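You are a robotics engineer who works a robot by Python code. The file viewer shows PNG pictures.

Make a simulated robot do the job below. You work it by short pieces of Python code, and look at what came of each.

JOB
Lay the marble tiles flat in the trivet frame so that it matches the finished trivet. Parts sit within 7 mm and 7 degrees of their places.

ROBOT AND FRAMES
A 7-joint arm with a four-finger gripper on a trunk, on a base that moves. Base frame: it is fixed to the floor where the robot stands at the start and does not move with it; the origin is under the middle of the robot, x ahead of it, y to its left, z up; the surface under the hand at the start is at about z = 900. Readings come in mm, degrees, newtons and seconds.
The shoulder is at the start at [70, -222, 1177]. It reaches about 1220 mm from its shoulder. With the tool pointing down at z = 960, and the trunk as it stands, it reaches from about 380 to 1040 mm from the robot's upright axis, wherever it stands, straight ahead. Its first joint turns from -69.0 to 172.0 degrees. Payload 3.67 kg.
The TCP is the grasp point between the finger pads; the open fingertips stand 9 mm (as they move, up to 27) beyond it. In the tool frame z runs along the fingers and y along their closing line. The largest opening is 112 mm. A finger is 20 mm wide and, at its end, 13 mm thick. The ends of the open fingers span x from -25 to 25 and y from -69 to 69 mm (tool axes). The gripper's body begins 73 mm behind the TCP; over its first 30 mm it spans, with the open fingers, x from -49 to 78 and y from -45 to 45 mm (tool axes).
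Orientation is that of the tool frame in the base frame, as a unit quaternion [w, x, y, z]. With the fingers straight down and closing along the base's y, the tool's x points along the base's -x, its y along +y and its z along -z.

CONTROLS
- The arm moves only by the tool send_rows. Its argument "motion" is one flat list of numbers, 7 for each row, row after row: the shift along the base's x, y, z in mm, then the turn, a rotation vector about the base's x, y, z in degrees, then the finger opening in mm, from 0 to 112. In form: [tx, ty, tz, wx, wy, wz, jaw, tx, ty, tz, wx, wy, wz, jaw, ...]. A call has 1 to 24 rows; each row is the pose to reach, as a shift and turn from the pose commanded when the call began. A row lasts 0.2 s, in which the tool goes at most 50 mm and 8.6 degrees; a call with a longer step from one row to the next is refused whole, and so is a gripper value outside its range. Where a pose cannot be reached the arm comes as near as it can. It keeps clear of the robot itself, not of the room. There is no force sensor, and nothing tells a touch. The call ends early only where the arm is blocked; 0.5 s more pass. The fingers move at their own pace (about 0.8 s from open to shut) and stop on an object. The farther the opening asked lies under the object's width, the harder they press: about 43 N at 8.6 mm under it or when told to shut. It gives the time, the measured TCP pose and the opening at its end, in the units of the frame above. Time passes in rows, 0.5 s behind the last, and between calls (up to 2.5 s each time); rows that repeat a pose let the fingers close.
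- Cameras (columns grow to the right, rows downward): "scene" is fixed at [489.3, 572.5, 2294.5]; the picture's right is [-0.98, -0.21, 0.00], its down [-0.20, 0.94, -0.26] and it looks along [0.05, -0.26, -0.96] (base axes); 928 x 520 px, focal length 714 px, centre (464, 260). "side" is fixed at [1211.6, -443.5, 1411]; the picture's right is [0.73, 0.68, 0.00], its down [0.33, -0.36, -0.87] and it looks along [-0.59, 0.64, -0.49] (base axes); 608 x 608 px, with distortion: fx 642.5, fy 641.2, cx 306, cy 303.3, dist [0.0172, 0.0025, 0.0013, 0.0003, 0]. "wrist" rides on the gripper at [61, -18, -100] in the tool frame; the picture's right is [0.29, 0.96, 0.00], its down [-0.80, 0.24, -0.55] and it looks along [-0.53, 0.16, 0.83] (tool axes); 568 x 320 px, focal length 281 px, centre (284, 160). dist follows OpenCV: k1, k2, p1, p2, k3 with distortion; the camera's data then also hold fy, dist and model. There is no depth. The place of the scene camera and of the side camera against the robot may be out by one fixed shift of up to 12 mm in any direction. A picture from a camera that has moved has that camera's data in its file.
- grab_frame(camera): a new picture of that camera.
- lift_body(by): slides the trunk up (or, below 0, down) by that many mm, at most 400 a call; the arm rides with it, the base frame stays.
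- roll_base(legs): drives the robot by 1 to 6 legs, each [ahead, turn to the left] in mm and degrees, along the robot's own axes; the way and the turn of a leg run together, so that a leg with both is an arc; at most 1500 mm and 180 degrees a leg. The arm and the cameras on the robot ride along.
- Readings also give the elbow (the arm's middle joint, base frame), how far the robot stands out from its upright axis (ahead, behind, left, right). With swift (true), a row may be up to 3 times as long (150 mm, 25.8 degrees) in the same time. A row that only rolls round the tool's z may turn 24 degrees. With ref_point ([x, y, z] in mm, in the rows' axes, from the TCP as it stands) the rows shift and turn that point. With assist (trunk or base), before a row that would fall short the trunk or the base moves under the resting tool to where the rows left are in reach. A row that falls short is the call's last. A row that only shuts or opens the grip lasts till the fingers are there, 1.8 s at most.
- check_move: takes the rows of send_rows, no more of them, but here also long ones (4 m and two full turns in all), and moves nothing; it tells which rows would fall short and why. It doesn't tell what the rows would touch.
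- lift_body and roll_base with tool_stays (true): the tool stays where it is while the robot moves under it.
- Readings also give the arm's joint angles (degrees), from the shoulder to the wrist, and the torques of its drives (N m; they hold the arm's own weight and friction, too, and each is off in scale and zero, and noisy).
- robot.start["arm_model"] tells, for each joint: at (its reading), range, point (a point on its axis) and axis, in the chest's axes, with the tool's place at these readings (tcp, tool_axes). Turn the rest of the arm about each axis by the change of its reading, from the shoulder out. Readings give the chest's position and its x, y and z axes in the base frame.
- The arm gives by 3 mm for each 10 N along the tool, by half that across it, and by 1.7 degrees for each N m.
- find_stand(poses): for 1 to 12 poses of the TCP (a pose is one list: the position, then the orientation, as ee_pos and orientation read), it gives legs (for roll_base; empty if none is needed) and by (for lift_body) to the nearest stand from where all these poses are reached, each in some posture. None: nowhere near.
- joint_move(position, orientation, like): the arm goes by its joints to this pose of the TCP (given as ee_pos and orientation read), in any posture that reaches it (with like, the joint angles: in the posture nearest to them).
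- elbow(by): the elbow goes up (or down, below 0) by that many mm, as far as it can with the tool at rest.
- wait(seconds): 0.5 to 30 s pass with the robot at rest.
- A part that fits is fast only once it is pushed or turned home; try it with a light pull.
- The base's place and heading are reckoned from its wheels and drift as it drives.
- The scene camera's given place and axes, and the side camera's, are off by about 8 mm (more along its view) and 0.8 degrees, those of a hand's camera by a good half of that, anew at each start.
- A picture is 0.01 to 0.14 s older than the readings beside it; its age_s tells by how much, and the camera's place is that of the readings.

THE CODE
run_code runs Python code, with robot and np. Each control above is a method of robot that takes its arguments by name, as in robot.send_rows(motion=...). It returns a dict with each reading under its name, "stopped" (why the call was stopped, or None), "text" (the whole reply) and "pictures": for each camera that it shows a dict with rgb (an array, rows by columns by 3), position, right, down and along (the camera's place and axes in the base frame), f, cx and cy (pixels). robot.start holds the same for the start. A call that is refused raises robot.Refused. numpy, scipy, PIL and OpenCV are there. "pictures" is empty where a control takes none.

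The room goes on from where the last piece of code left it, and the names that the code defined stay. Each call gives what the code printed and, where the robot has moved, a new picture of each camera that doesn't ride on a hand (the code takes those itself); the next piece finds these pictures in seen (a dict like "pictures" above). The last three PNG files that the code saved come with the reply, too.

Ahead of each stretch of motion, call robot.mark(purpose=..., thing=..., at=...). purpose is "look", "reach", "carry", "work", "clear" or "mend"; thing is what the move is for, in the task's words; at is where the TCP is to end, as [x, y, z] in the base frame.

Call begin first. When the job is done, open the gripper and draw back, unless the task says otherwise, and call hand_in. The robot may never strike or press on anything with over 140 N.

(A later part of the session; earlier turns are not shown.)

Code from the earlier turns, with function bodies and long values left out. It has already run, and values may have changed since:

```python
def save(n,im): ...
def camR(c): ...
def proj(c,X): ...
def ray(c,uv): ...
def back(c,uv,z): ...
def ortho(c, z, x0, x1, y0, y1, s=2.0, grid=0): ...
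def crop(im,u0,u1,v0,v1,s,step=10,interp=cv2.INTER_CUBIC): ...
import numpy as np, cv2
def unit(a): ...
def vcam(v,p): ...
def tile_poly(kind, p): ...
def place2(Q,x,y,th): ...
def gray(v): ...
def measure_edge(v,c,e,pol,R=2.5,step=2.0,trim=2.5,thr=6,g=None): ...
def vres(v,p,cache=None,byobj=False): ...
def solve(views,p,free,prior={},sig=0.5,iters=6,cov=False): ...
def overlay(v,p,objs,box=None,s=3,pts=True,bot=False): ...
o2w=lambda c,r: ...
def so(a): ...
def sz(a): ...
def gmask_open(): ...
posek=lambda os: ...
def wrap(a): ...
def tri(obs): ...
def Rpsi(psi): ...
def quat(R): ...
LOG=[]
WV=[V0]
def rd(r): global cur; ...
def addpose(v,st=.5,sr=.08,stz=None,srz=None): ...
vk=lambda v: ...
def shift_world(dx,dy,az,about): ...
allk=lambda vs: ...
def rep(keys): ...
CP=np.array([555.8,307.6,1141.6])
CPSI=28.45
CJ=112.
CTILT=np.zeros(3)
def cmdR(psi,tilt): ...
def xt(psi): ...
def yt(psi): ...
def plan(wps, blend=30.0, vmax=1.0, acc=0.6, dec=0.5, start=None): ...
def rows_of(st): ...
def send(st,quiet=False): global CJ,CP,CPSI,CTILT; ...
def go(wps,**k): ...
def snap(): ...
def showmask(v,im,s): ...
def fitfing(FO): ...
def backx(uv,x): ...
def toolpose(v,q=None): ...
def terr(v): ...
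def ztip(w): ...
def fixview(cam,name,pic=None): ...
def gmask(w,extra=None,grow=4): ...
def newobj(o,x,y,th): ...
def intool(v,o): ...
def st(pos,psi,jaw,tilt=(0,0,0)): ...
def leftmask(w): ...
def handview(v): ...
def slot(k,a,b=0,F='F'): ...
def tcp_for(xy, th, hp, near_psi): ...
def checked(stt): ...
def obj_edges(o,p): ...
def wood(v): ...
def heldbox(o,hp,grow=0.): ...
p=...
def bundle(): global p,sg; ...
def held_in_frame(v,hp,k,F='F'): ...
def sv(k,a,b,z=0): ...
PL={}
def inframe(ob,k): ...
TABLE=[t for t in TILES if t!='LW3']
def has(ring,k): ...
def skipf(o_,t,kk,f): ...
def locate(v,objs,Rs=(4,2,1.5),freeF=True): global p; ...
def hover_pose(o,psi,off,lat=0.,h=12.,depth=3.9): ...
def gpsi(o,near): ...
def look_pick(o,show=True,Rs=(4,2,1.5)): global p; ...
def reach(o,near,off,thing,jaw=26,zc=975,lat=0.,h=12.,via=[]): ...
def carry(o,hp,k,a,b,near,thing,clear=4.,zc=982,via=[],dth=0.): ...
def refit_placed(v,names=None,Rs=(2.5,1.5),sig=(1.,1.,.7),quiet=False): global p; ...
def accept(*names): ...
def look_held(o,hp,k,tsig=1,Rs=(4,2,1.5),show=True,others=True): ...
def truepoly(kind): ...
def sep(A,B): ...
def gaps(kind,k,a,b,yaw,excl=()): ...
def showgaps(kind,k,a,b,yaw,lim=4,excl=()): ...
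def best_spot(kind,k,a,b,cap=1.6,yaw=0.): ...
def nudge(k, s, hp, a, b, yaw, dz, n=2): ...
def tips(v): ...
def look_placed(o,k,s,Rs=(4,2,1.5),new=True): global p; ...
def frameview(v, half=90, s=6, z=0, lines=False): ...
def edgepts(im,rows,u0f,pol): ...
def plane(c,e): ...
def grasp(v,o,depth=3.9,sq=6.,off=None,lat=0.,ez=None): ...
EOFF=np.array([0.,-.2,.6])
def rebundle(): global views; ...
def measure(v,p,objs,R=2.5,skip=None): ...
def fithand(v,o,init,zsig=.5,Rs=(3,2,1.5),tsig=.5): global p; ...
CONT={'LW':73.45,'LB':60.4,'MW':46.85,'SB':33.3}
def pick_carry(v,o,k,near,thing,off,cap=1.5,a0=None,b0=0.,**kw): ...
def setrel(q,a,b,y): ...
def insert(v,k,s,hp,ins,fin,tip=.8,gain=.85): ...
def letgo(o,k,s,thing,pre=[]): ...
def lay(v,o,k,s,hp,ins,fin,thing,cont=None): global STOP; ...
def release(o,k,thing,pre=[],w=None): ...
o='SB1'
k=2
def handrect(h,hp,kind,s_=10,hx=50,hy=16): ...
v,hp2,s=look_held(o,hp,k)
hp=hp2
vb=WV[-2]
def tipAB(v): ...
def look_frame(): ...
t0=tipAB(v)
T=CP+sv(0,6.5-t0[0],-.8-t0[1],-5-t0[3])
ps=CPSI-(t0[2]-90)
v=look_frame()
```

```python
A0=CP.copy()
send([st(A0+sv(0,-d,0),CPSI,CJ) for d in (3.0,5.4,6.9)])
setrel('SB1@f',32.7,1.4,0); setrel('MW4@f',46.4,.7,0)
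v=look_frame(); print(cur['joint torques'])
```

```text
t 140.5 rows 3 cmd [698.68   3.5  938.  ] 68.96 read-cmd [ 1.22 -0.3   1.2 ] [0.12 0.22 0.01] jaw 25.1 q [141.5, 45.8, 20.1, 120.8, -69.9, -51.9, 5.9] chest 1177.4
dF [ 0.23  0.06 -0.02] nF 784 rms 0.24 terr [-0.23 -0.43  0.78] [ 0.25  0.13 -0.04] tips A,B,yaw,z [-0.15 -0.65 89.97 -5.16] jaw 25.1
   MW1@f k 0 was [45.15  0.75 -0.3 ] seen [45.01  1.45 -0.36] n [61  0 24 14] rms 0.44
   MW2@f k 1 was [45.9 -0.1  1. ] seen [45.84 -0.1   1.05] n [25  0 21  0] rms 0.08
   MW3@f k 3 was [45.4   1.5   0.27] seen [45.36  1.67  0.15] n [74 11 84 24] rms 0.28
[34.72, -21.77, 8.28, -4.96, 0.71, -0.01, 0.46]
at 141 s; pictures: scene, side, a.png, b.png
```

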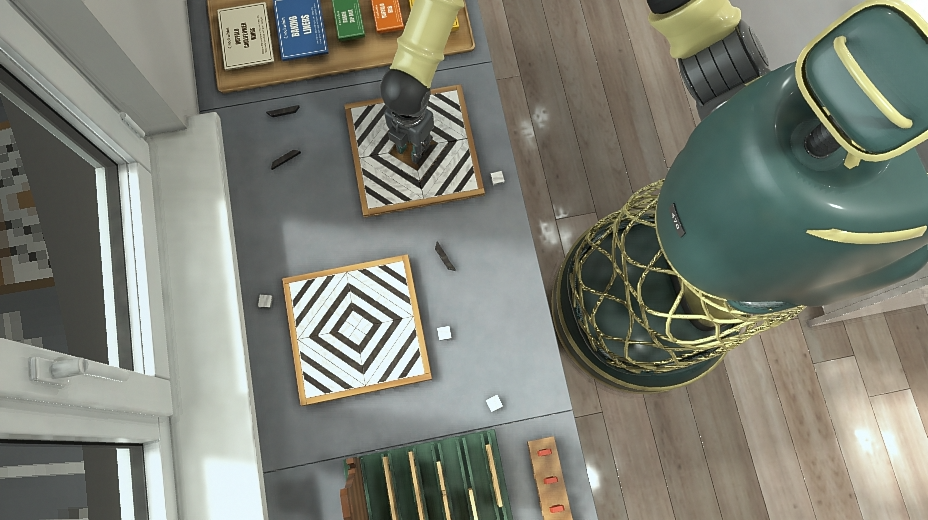

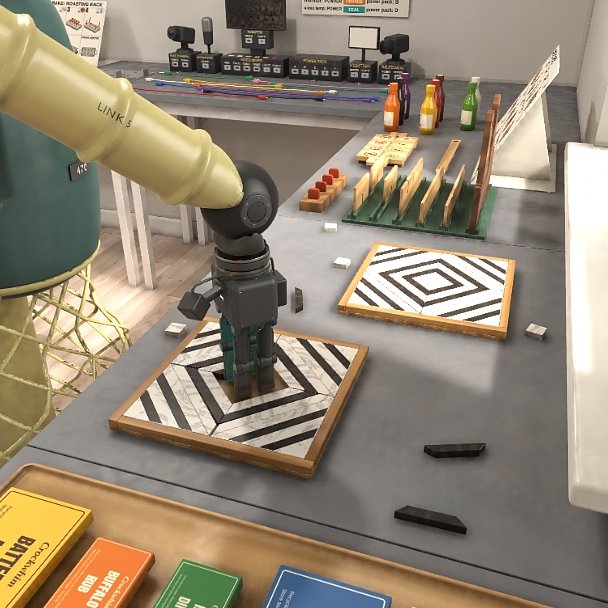

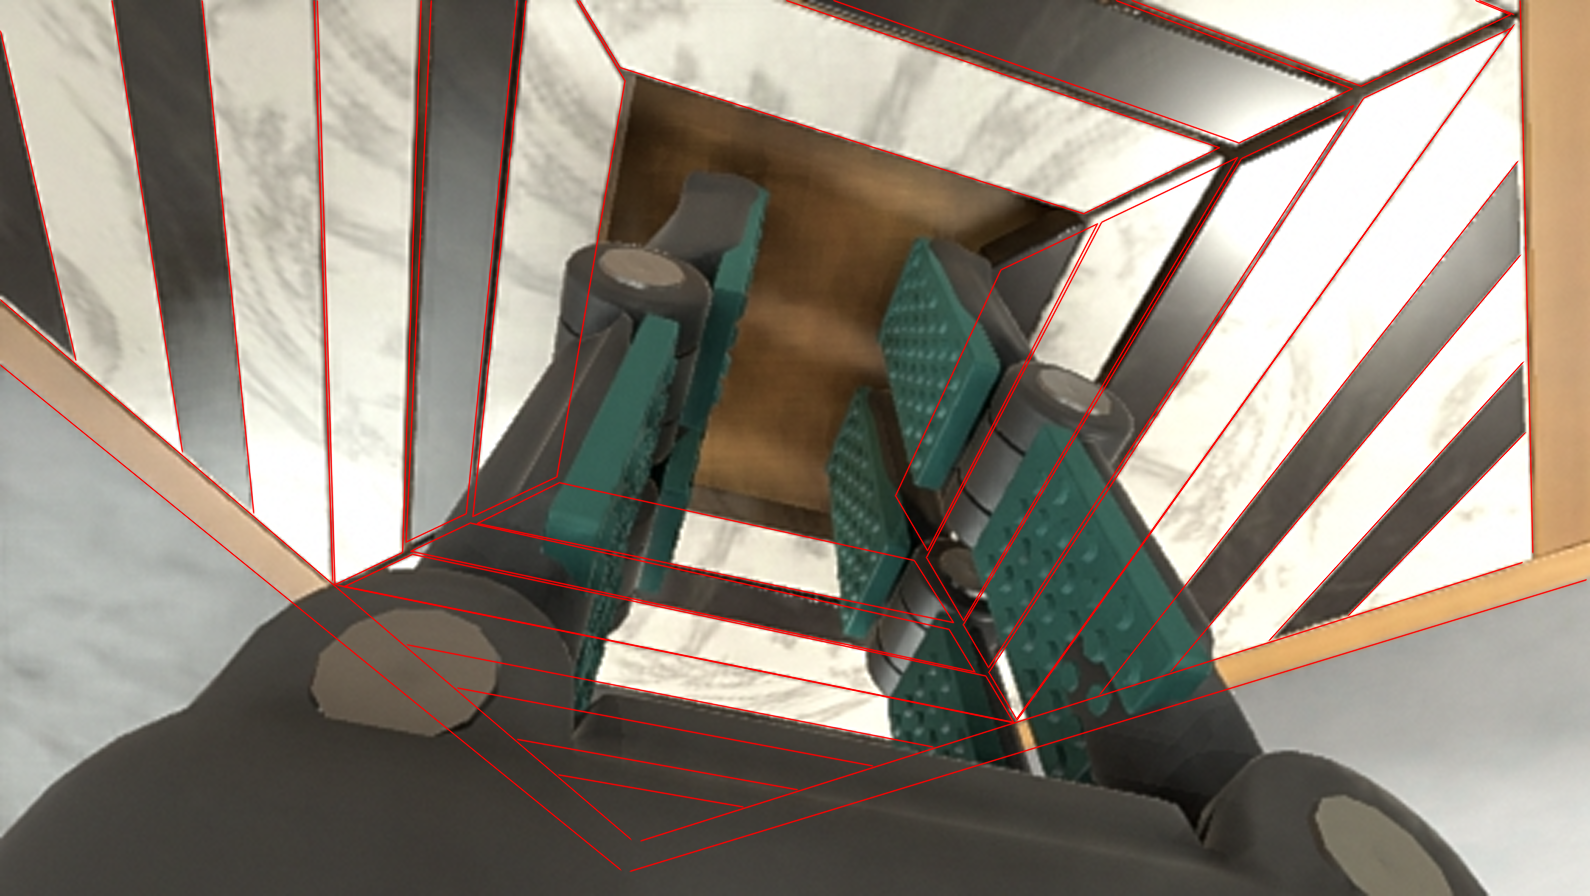

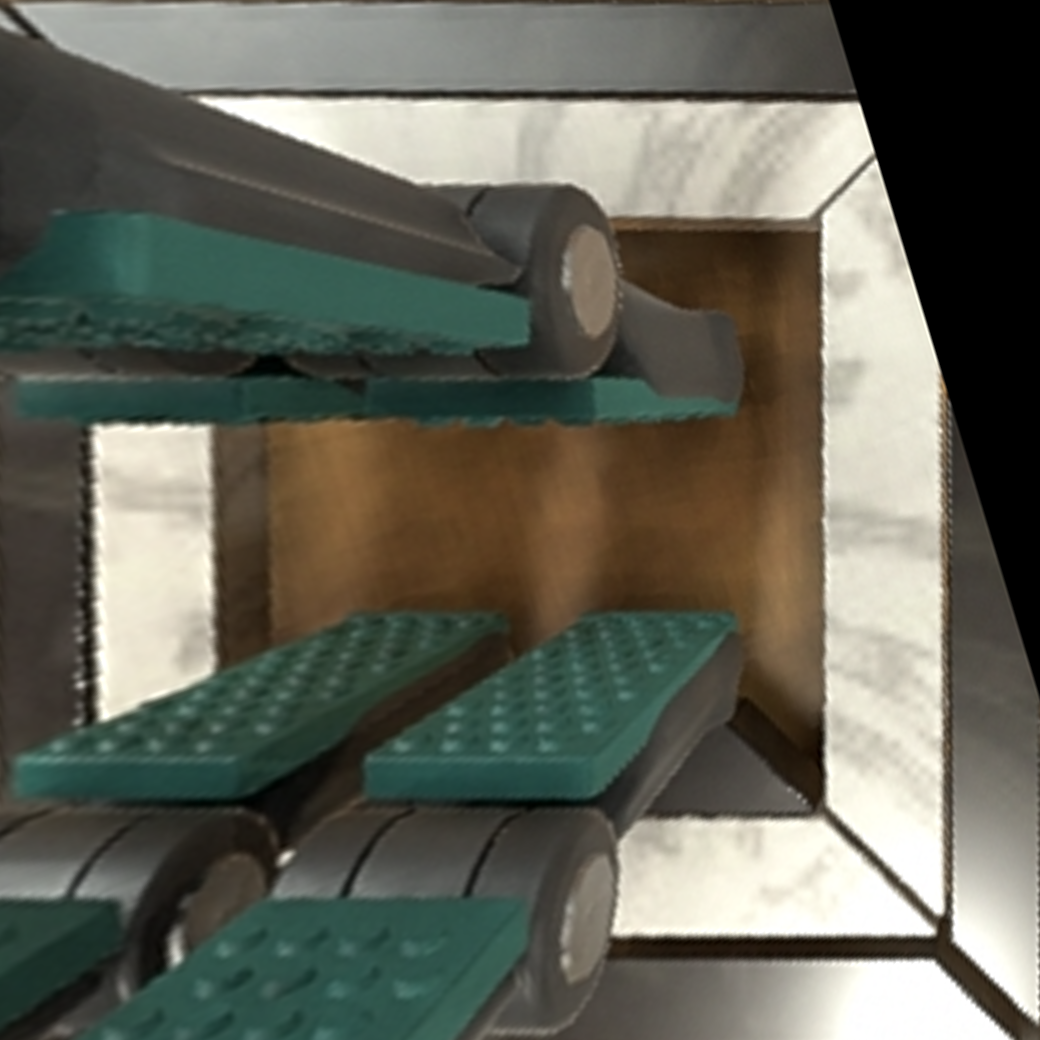

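```python
send([st(A0+sv(0,d,0),CPSI,CJ) for d in (-8.5,-9.3,-9.3,-8.2,-2.5,4.0,7.0,8.1)])
setrel('MW1@f',46.4,1.2,0)
v=look_frame(); print(cur['joint torques'])
```

```text
t 142.4 rows 8 cmd [712.68  -1.89 938.  ] 68.96 read-cmd [0.02 0.79 0.5 ] [0.12 0.22 0.01] jaw 25.1 q [141.0, 46.6, 20.2, 119.2, -69.6, -52.6, 4.1] chest 1177.8
dF [-0.07 -0.03  0.  ] nF 782 rms 0.26 terr [-0.75 -0.04 -0.06] [ 0.23  0.23 -0.04] tips A,B,yaw,z [14.18 -0.5  89.96 -6.  ] jaw 25.1
   MW1@f k 0 was [46.4  1.2  0. ] seen [46.87  1.75  0.06] n [39  0  8 19] rms 0.28
   MW2@f k 1 was [45.9 -0.1  1. ] seen [46.1  -0.1   1.06] n [24  0 21  0] rms 0.09
   MW3@f k 3 was [45.4   1.5   0.27] seen [45.02  1.6   0.13] n [91 17 81 24] rms 0.28
   MW4@f k 2 was [46.4  0.7  0. ] seen [46.73  0.18  0.11] n [51 24 23  0] rms 0.39
   SB1@f k 2 was [32.7  1.4  0. ] seen [33.27  1.26 -0.11] n [ 0 12  9  0] rms 0.23
[33.66, -21.01, 8.84, -6.0, 0.38, -0.02, 0.36]
at 142 s; pictures: scene, side, a.png, b.png
```

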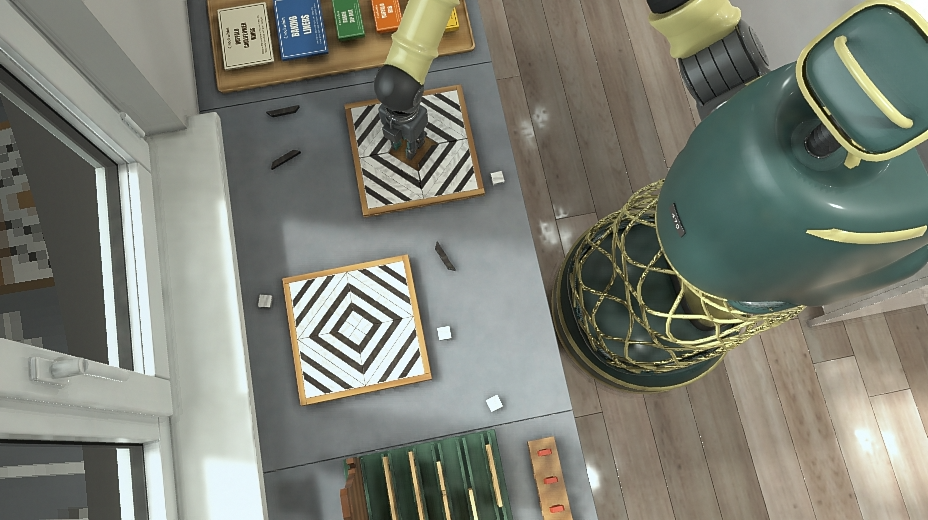

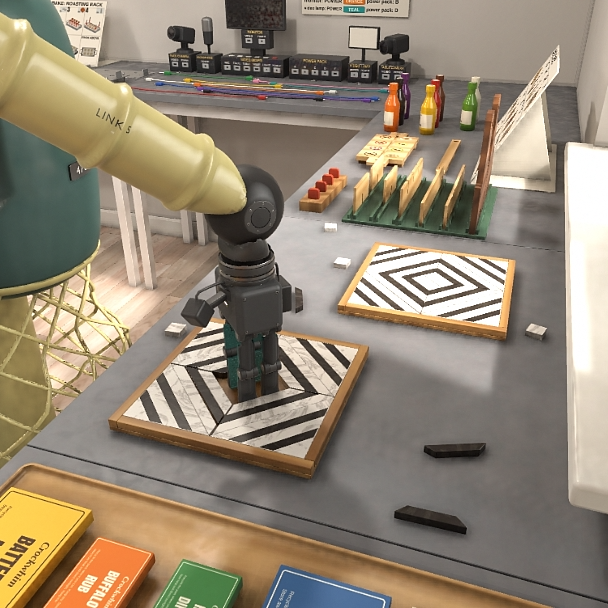

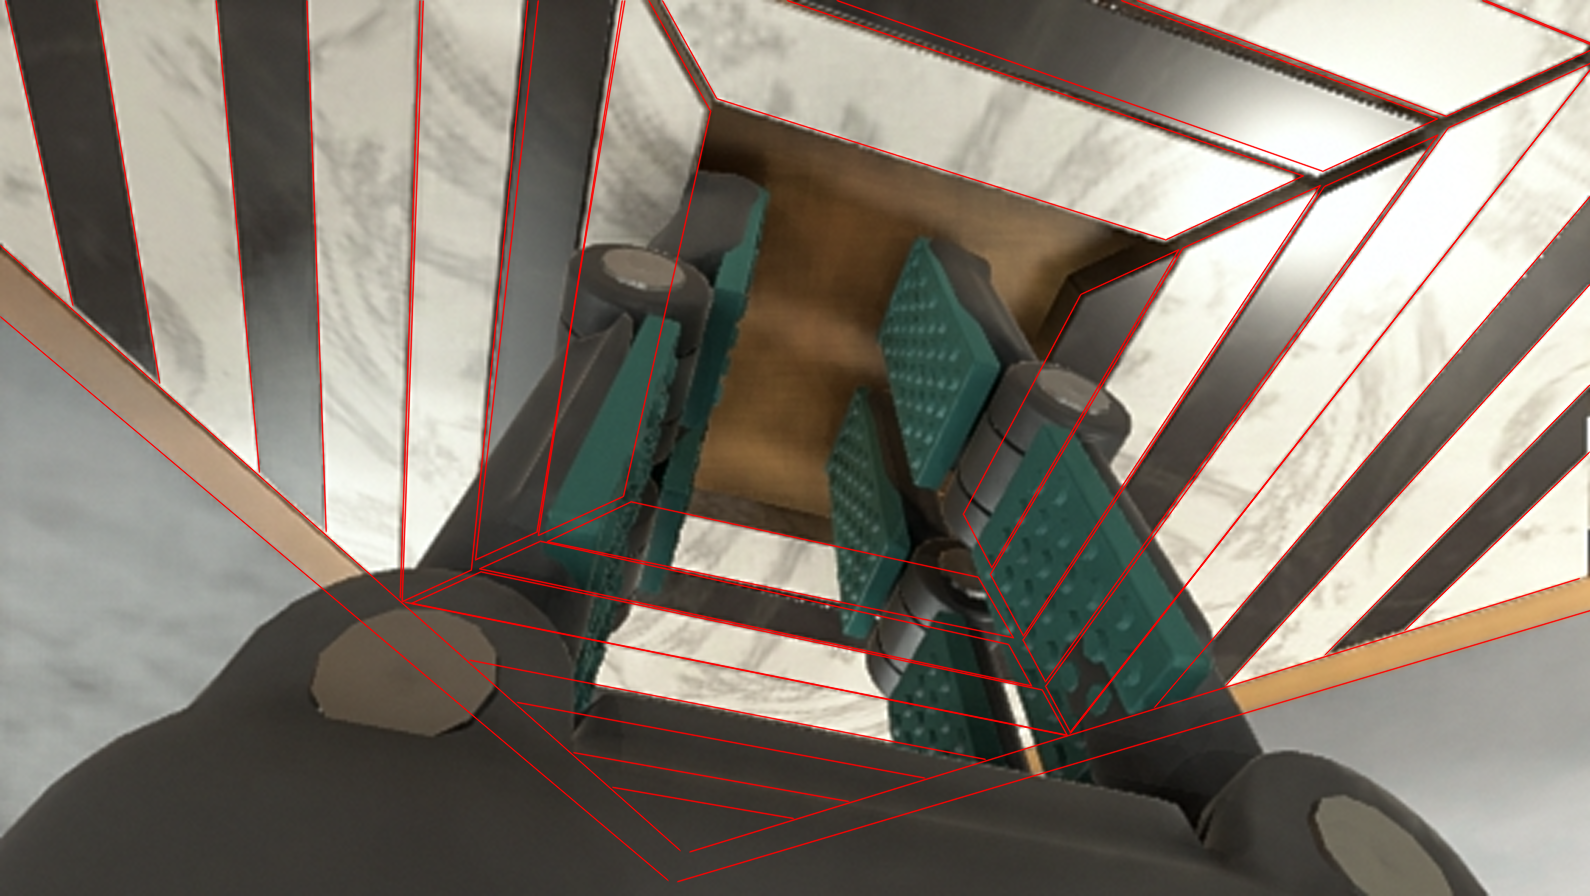

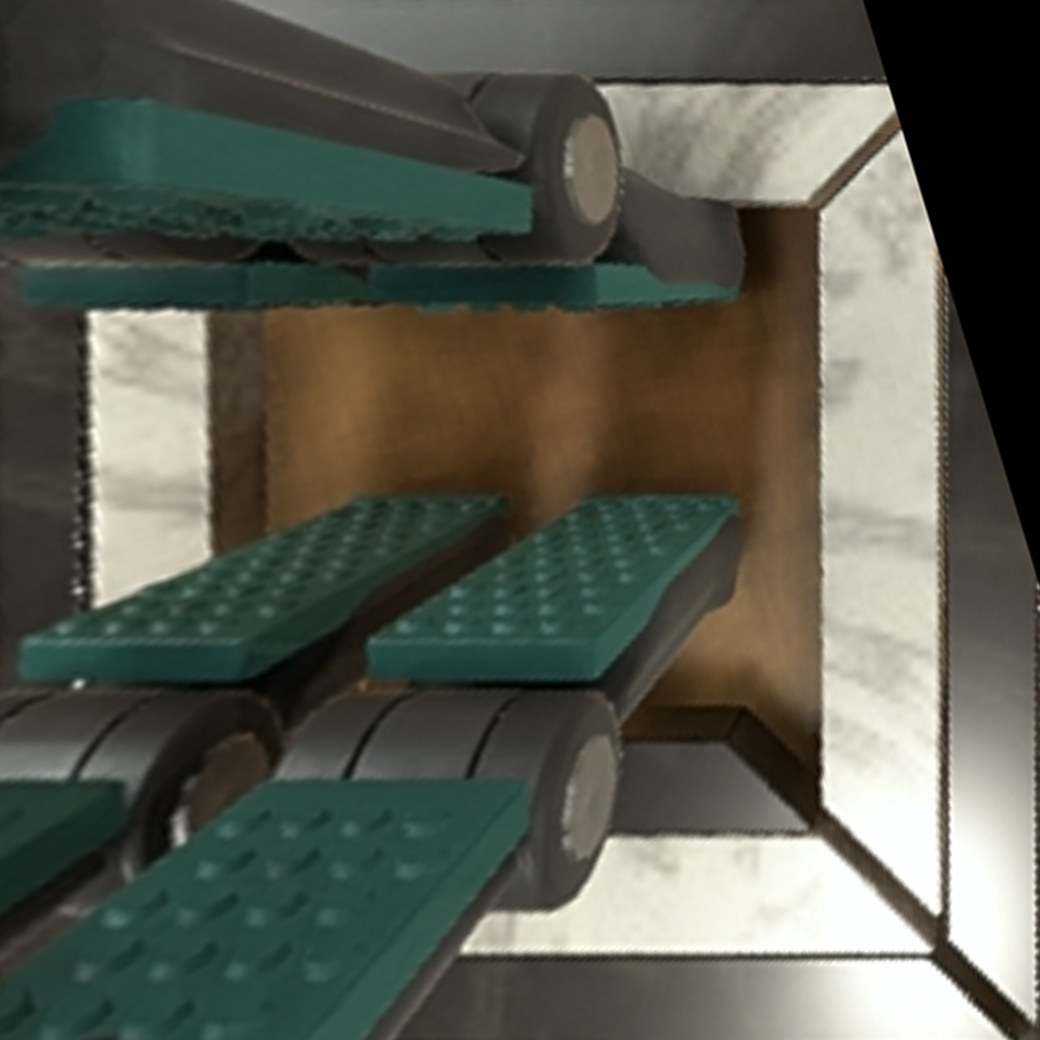

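```python
setrel('MW1@f',46.7,1.5,0); setrel('MW4@f',46.7,.4,0.05); setrel('SB1@f',33.0,1.3,0); setrel('LB1@f',60.4,-.3,0); setrel('LB4@f',60.4,.1,0); setrel('MW3@f',45.25,1.6,.15); setrel('LB2@f',59.5,-.3,0)
def reach(o,near,off,thing,jaw=26,zc=975,lat=0.,h=12.,via=[],pre=[],psi=None):
    psi=gpsi(o,near) if psi is None else psi; H=hover_pose(o,psi,off,lat,h)-EOFF
    robot.mark(purpose='reach',thing=thing,at=[float(a) for a in H-[0,0,h]])
    S=pre[-1] if len(pre) else np.r_[CP,CPSI,CJ,CTILT]
    wp=([(np.r_[S[:2],zc],S[3],jaw)] if S[2]<zc-25 else [])+via+[(np.r_[H[:2],zc],psi,jaw),(H,psi,jaw)]
    send(checked(list(pre)+list(plan(wp,blend=30,dec=.3,start=S))))
o='SB3'
reach(o,46,0,'short black marble tile',jaw=CJ,zc=982,pre=[st(CP+sv(0,-1.5,0),CPSI,CJ),st(CP+sv(0,-5,0,5),CPSI,CJ),st(CP+sv(0,-6,0,15),CPSI,CJ)])
v=look_pick(o)
```

```text
t 145.3 rows 12 cmd [955.74  82.3  942.35] 46.45 read-cmd [-0.34  2.1   1.35] [ 0.17  0.2  -0.19] jaw 25.6 q [121.2, 33.8, 30.1, 77.6, -50.8, -60.7, 1.2] chest 1177.3
SB3 moved [ 0.06 -0.37  0.35] n 95 rms 0.32 0.3 in tool [-0.12 -2.19 35.18] yaw err 0.49 terr [-1.54  0.72  1.61] [ 0.22  0.11 -0.14] sd z 0.33
at 145 s; pictures: scene, side, a.png
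```

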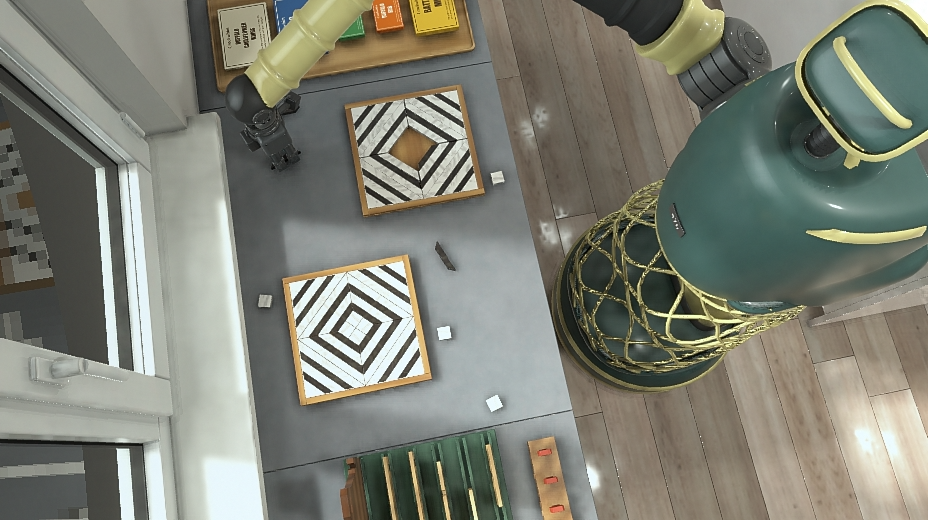

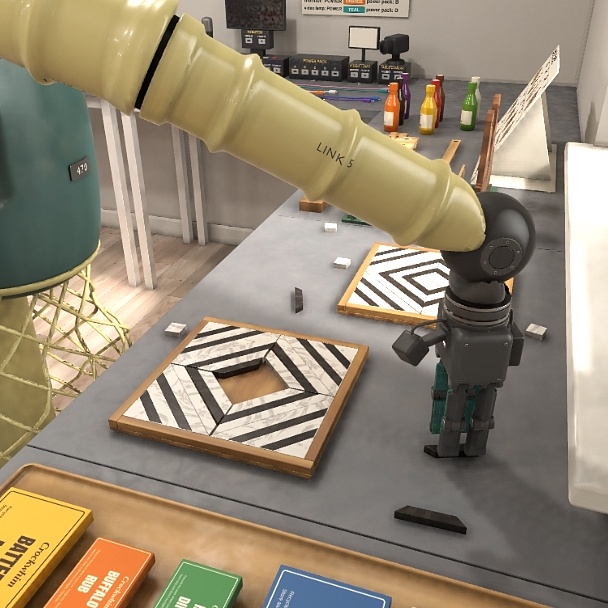

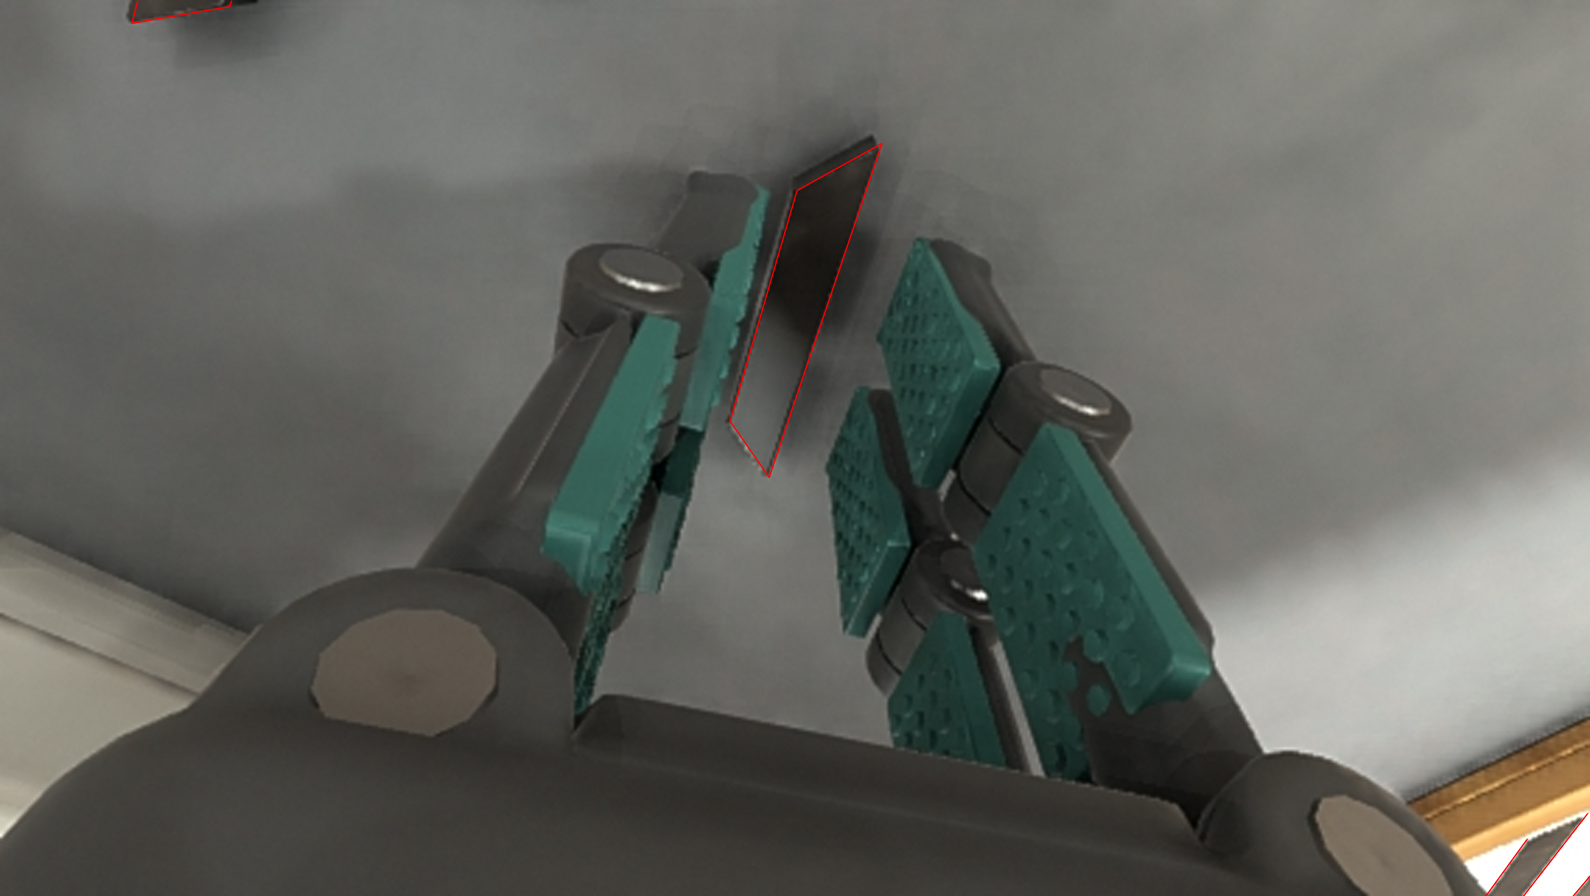

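```python
import io,contextlib
def bestinit(v,o,hp,xs=(-3,-1.5,0,1.5,3)):
    res=[]
    for d in xs:
        with contextlib.redirect_stdout(io.StringIO()):
            try: h,ob,q=fithand(v,o,np.r_[hp[0]+d,hp[1:]],tsig=1,zsig=.35)
            except Exception as e: continue
        n=np.bincount(h['M'][ob][0]%4,minlength=4); res.append((n[1]+n[3],q[0]))
    print('starts',[(int(n),round(float(x_),2)) for n,x_ in res]); n,x_=max(res,key=lambda r:(r[0],-abs(r[1]-hp[0])))
    return np.r_[x_,hp[1:]]
def look_held(o,hp,k,tsig=1,Rs=(4,2,1.5),show=True,others=True,multi=False):
    v=snap()
    if multi: hp=bestinit(v,o,hp)
    h,ob,hp2=fithand(v,o,hp,tsig=tsig,zsig=.35)
    v['mask']=gmask(v['jaw'],extra=heldbox(o,hp2),grow=3); dF=locate(v,['F']+TABLE,Rs)
    s=held_in_frame(v,hp2,k); r=vres(v,p,byobj=True)
    print('dF',dF,'nF',len(r['F']),'rms',round(np.std(r['F']),2),'terr',*terr(v)); print('HELD a,b,yaw,top,lean a,lean b',s,'tips over frame',round(tips(v),2))
    if others: refit_placed(v,[q for q in PL if q[:2] in('MW','SB','SQ')])
    if show: save('a.png',overlay(v,p,['F']+TABLE+list(PL),None,2.8,pts=False)); save('b.png',handrect(h,hp2,o[:2],s_=14,hy=22)); save('c.png',frameview(v,half=65,s=8,lines=True))
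    return v,hp2,s
def pick_carry(v,o,k,near,thing,off,cap=1.5,a0=None,b0=0.,**kw):
    x=best_spot(o[:2],k,a0 or CONT[o[:2]]-2,b0,cap=cap)
    hp=grasp(v,o,off=off,depth=4.1)
    carry(o,hp,k,x[0],x[1],near,thing,clear=3.5,**kw)
    v,hp,s=look_held(o,hp,k,multi=True); showgaps(o[:2],k,*s[:3]); return v,hp,s,x
k=1; v,hp,s,x=pick_carry(v,o,k,-21,'short black marble tile',0,a0=30.5,cap=2.0)
```

```text
gaps at [29.39 -0.75  0.01] {'MW1@f': 2.28, 'MW2@f': 2.26, 'MW4@f': 3.8, 'SB1@f': 2.23}
t 146.5 rows 4 cmd [957.41  80.88 929.15] 46.95 read-cmd [ 0.99  0.02 -0.15] [ 0.01  0.26 -0.17] jaw 12.1 q [120.2, 33.6, 29.9, 77.1, -50.8, -60.0, 0.4] chest 1177.3
t 149.5 rows 13 cmd [710.01  31.1  951.55] -21.04 read-cmd [ 0.79 -0.1   0.35] [-0.15 -0.2  -0.05] jaw 12.1 q [145.7, 26.1, 7.4, 118.3, -46.9, -36.6, 81.1] chest 1177.1
starts [(8, -4.6), (0, -1.43), (11, 0.53), (11, 0.55), (0, 3.06)]
in hand x,y,th,ztop,roll,pitch [  0.54  -0.14  89.81 -21.81   0.     0.31] rms 0.38 [50  8  0  3]
dF [ 0.05  0.04 -0.01] nF 740 rms 0.25 terr [-0.91 -0.43  0.2 ] [-0.12 -0.23 -0.03]
HELD a,b,yaw,top,lean a,lean b [28.7  -0.62 -0.22 12.91  0.03 -0.05] tips over frame 8.61
   MW1@f k 0 was [46.7  1.5  0. ] seen [46.7   1.52 -0.  ] n [17  0  6 12] rms 0.19
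   MW2@f k 1 was [45.9 -0.1  1. ] seen [45.84 -0.49  1.1 ] n [30 22  0  0] rms 0.19
   MW3@f k 3 was [45.25  1.6   0.15] seen [45.07  1.11  0.44] n [76 12 68  0] rms 0.19
   MW4@f k 2 was [46.7   0.4   0.05] seen [47.39  0.89 -0.18] n [25  0 64 22] rms 0.22
   SB1@f k 2 was [33.   1.3  0. ] seen [33.78  1.44  0.24] n [ 0  4 40  6] rms 0.31
gaps at [28.7  -0.62 -0.22] {'MW1@f': 2.38, 'MW2@f': 2.8, 'MW4@f': 3.7, 'SB1@f': 1.71}
at 150 s; pictures: scene, side, a.png, b.png, c.png
```

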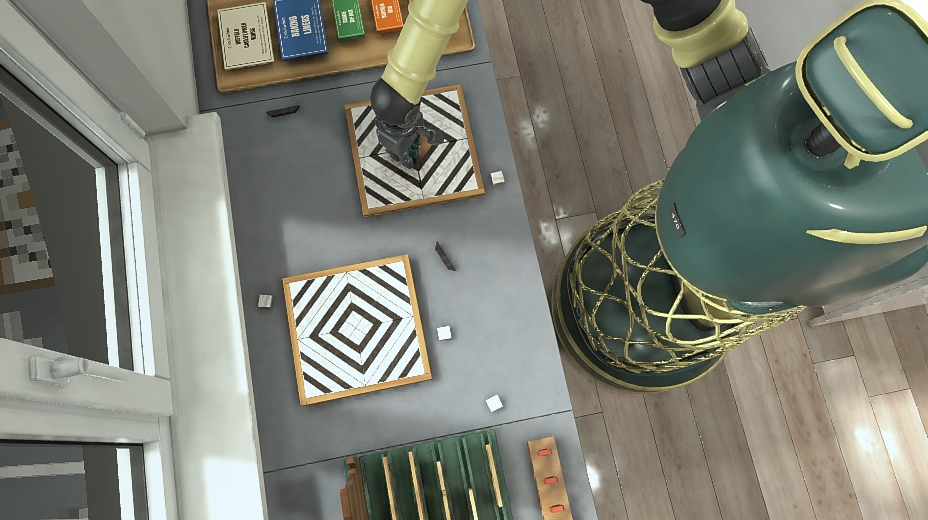

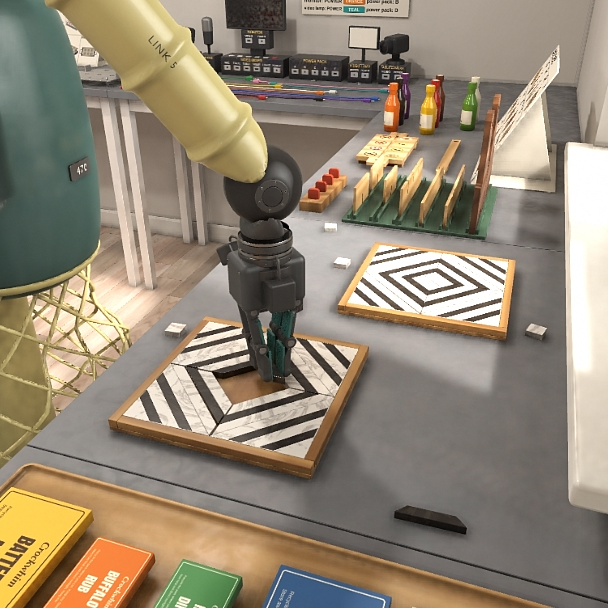

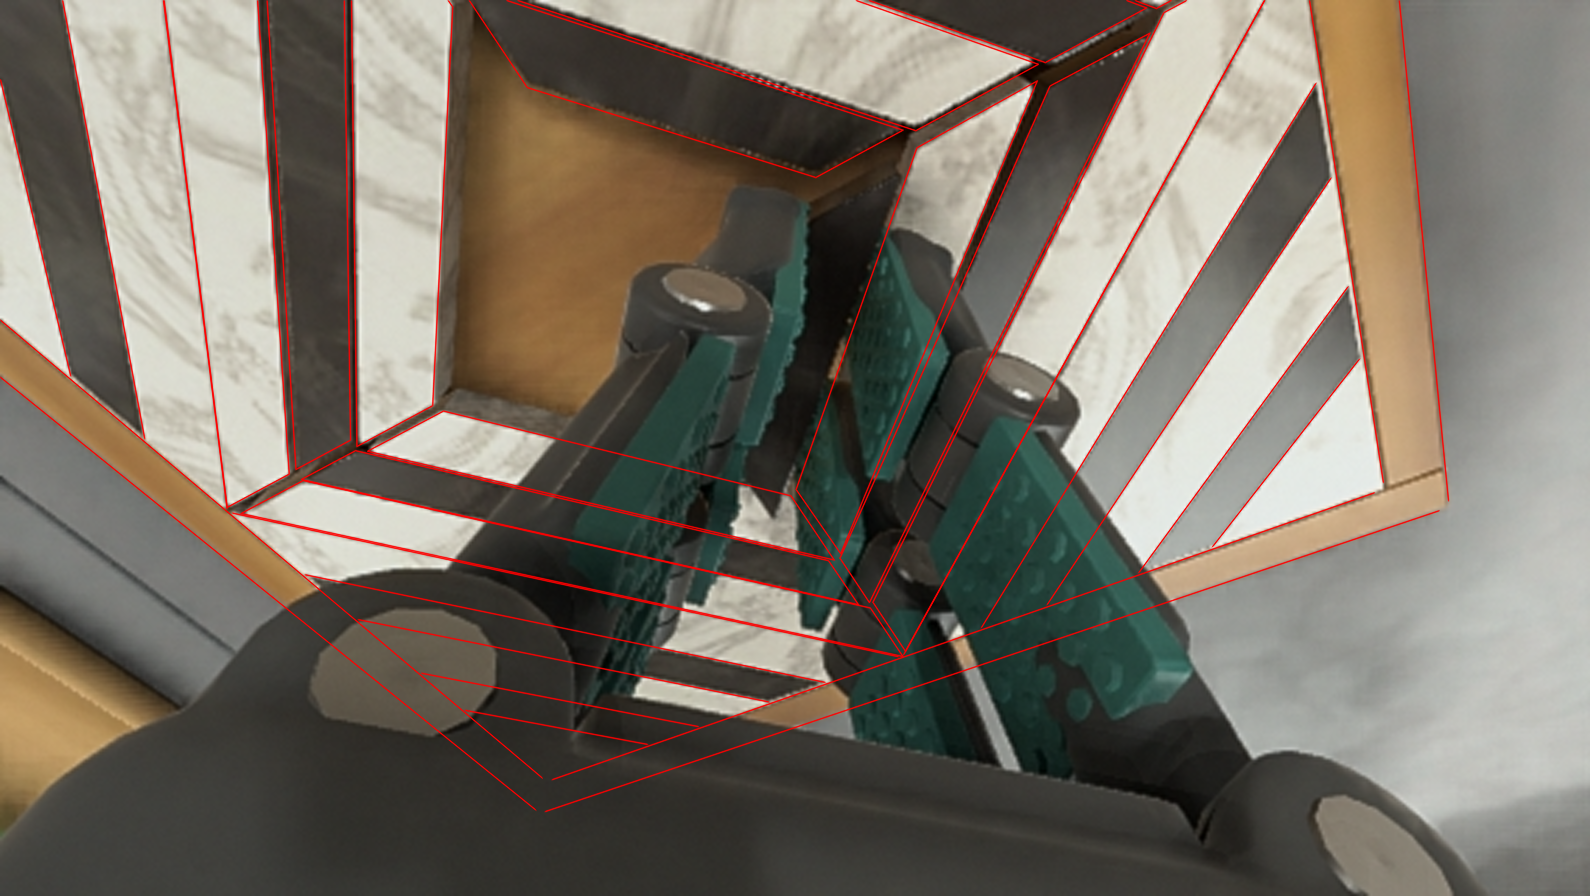

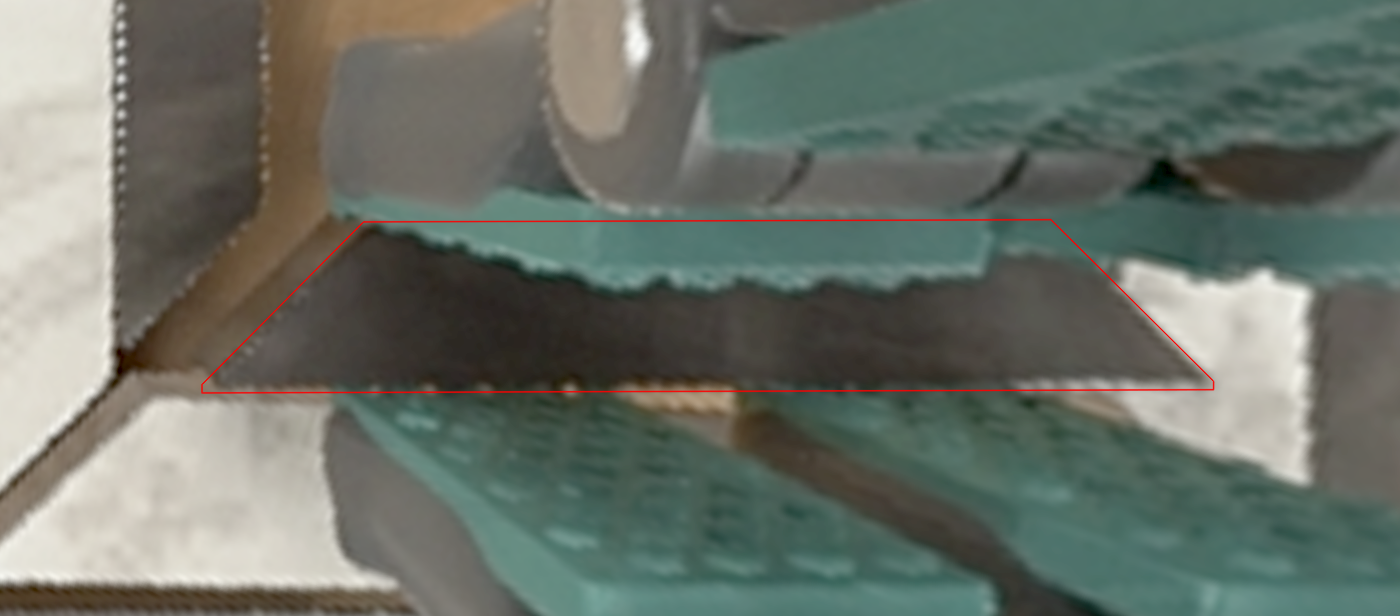

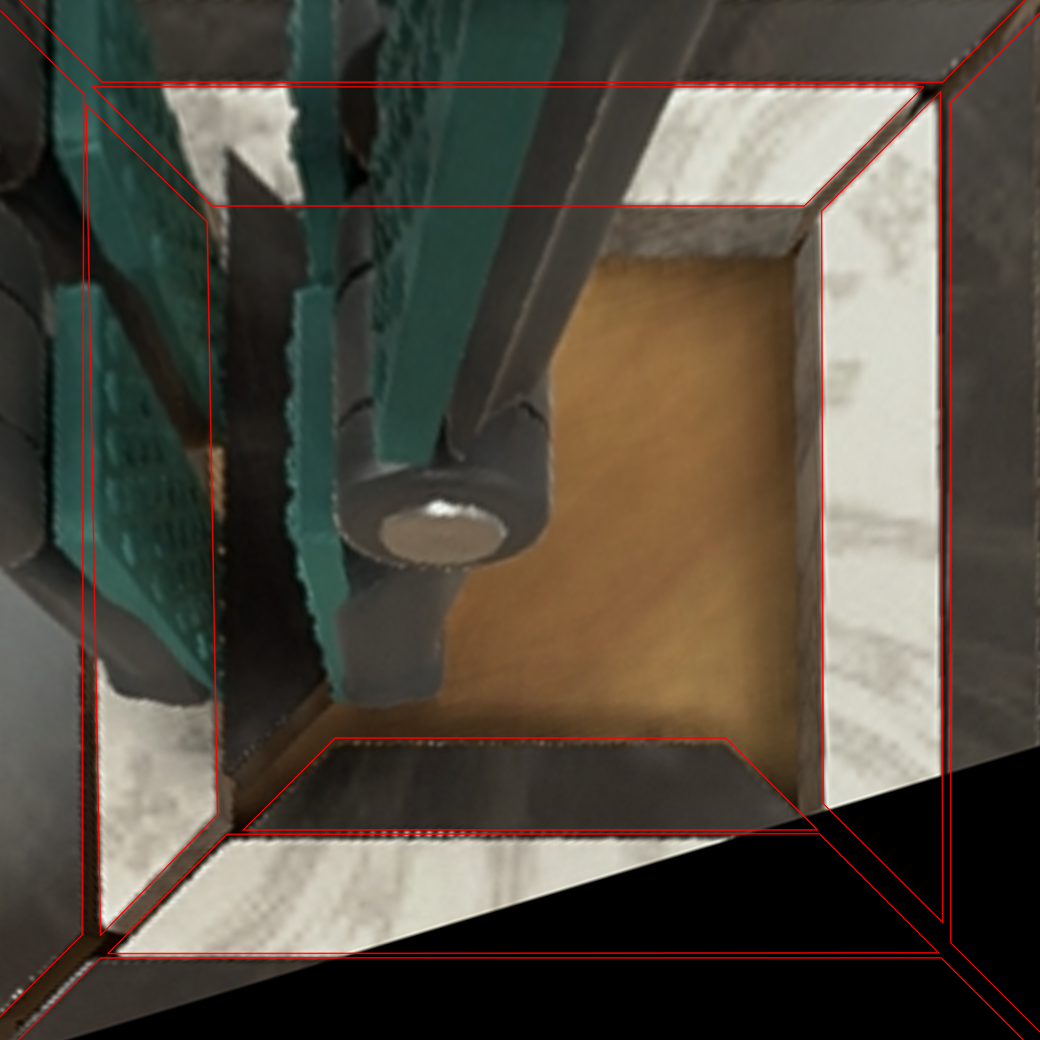

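```python
def insert2(v,k,s,hp,ins,fin,back=(-.9,0),tip=1.7):
    rows=insert(v,k,s,hp,ins,fin,tip=tip)
    return rows+[rows[-1]+np.r_[sv(k,.1,0),np.zeros(5)],rows[-1]+np.r_[sv(k,*back,.2),np.zeros(5)]]
send(insert2(v,k,s,hp,(29.6,-.6,-.1),(33.3,-.2,0)))
v,hp2,s=look_held(o,hp,k); print(cur['joint torques'])
```

```text
t 151.0 rows 6 cmd [710.95  34.7  944.84] -20.83 read-cmd [ 0.25 -0.1   0.96] [-0.02 -0.11 -0.27] jaw 12.1 q [144.8, 25.6, 7.5, 118.0, -46.8, -36.0, 81.2] chest 1175.2
in hand x,y,th,ztop,roll,pitch [  0.42  -0.16  89.82 -21.71   0.     0.56] rms 0.38 [56 10  0  0]
dF [ 0.01  0.11 -0.01] nF 673 rms 0.26 terr [-0.45 -0.27  0.72] [-0.09 -0.24 -0.22]
HELD a,b,yaw,top,lean a,lean b [32.71 -0.45 -0.18  6.82 -0.01 -0.31] tips over frame 2.42
   MW1@f k 0 was [46.7  1.5  0. ] seen [46.68  1.5  -0.02] n [21  0  8 13] rms 0.21
   MW3@f k 3 was [45.25  1.6   0.15] seen [45.11  1.01  0.52] n [78 13 70  0] rms 0.22
   MW4@f k 2 was [46.7   0.4   0.05] seen [47.45  0.83 -0.18] n [24  0 64 23] rms 0.24
   SB1@f k 2 was [33.   1.3  0. ] seen [33.86  1.26  0.19] n [ 0  5 44  0] rms 0.27
[37.01, -14.65, 2.77, -8.02, 0.73, 0.13, 0.41]
at 151 s; pictures: scene, side, a.png, b.png, c.png
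```

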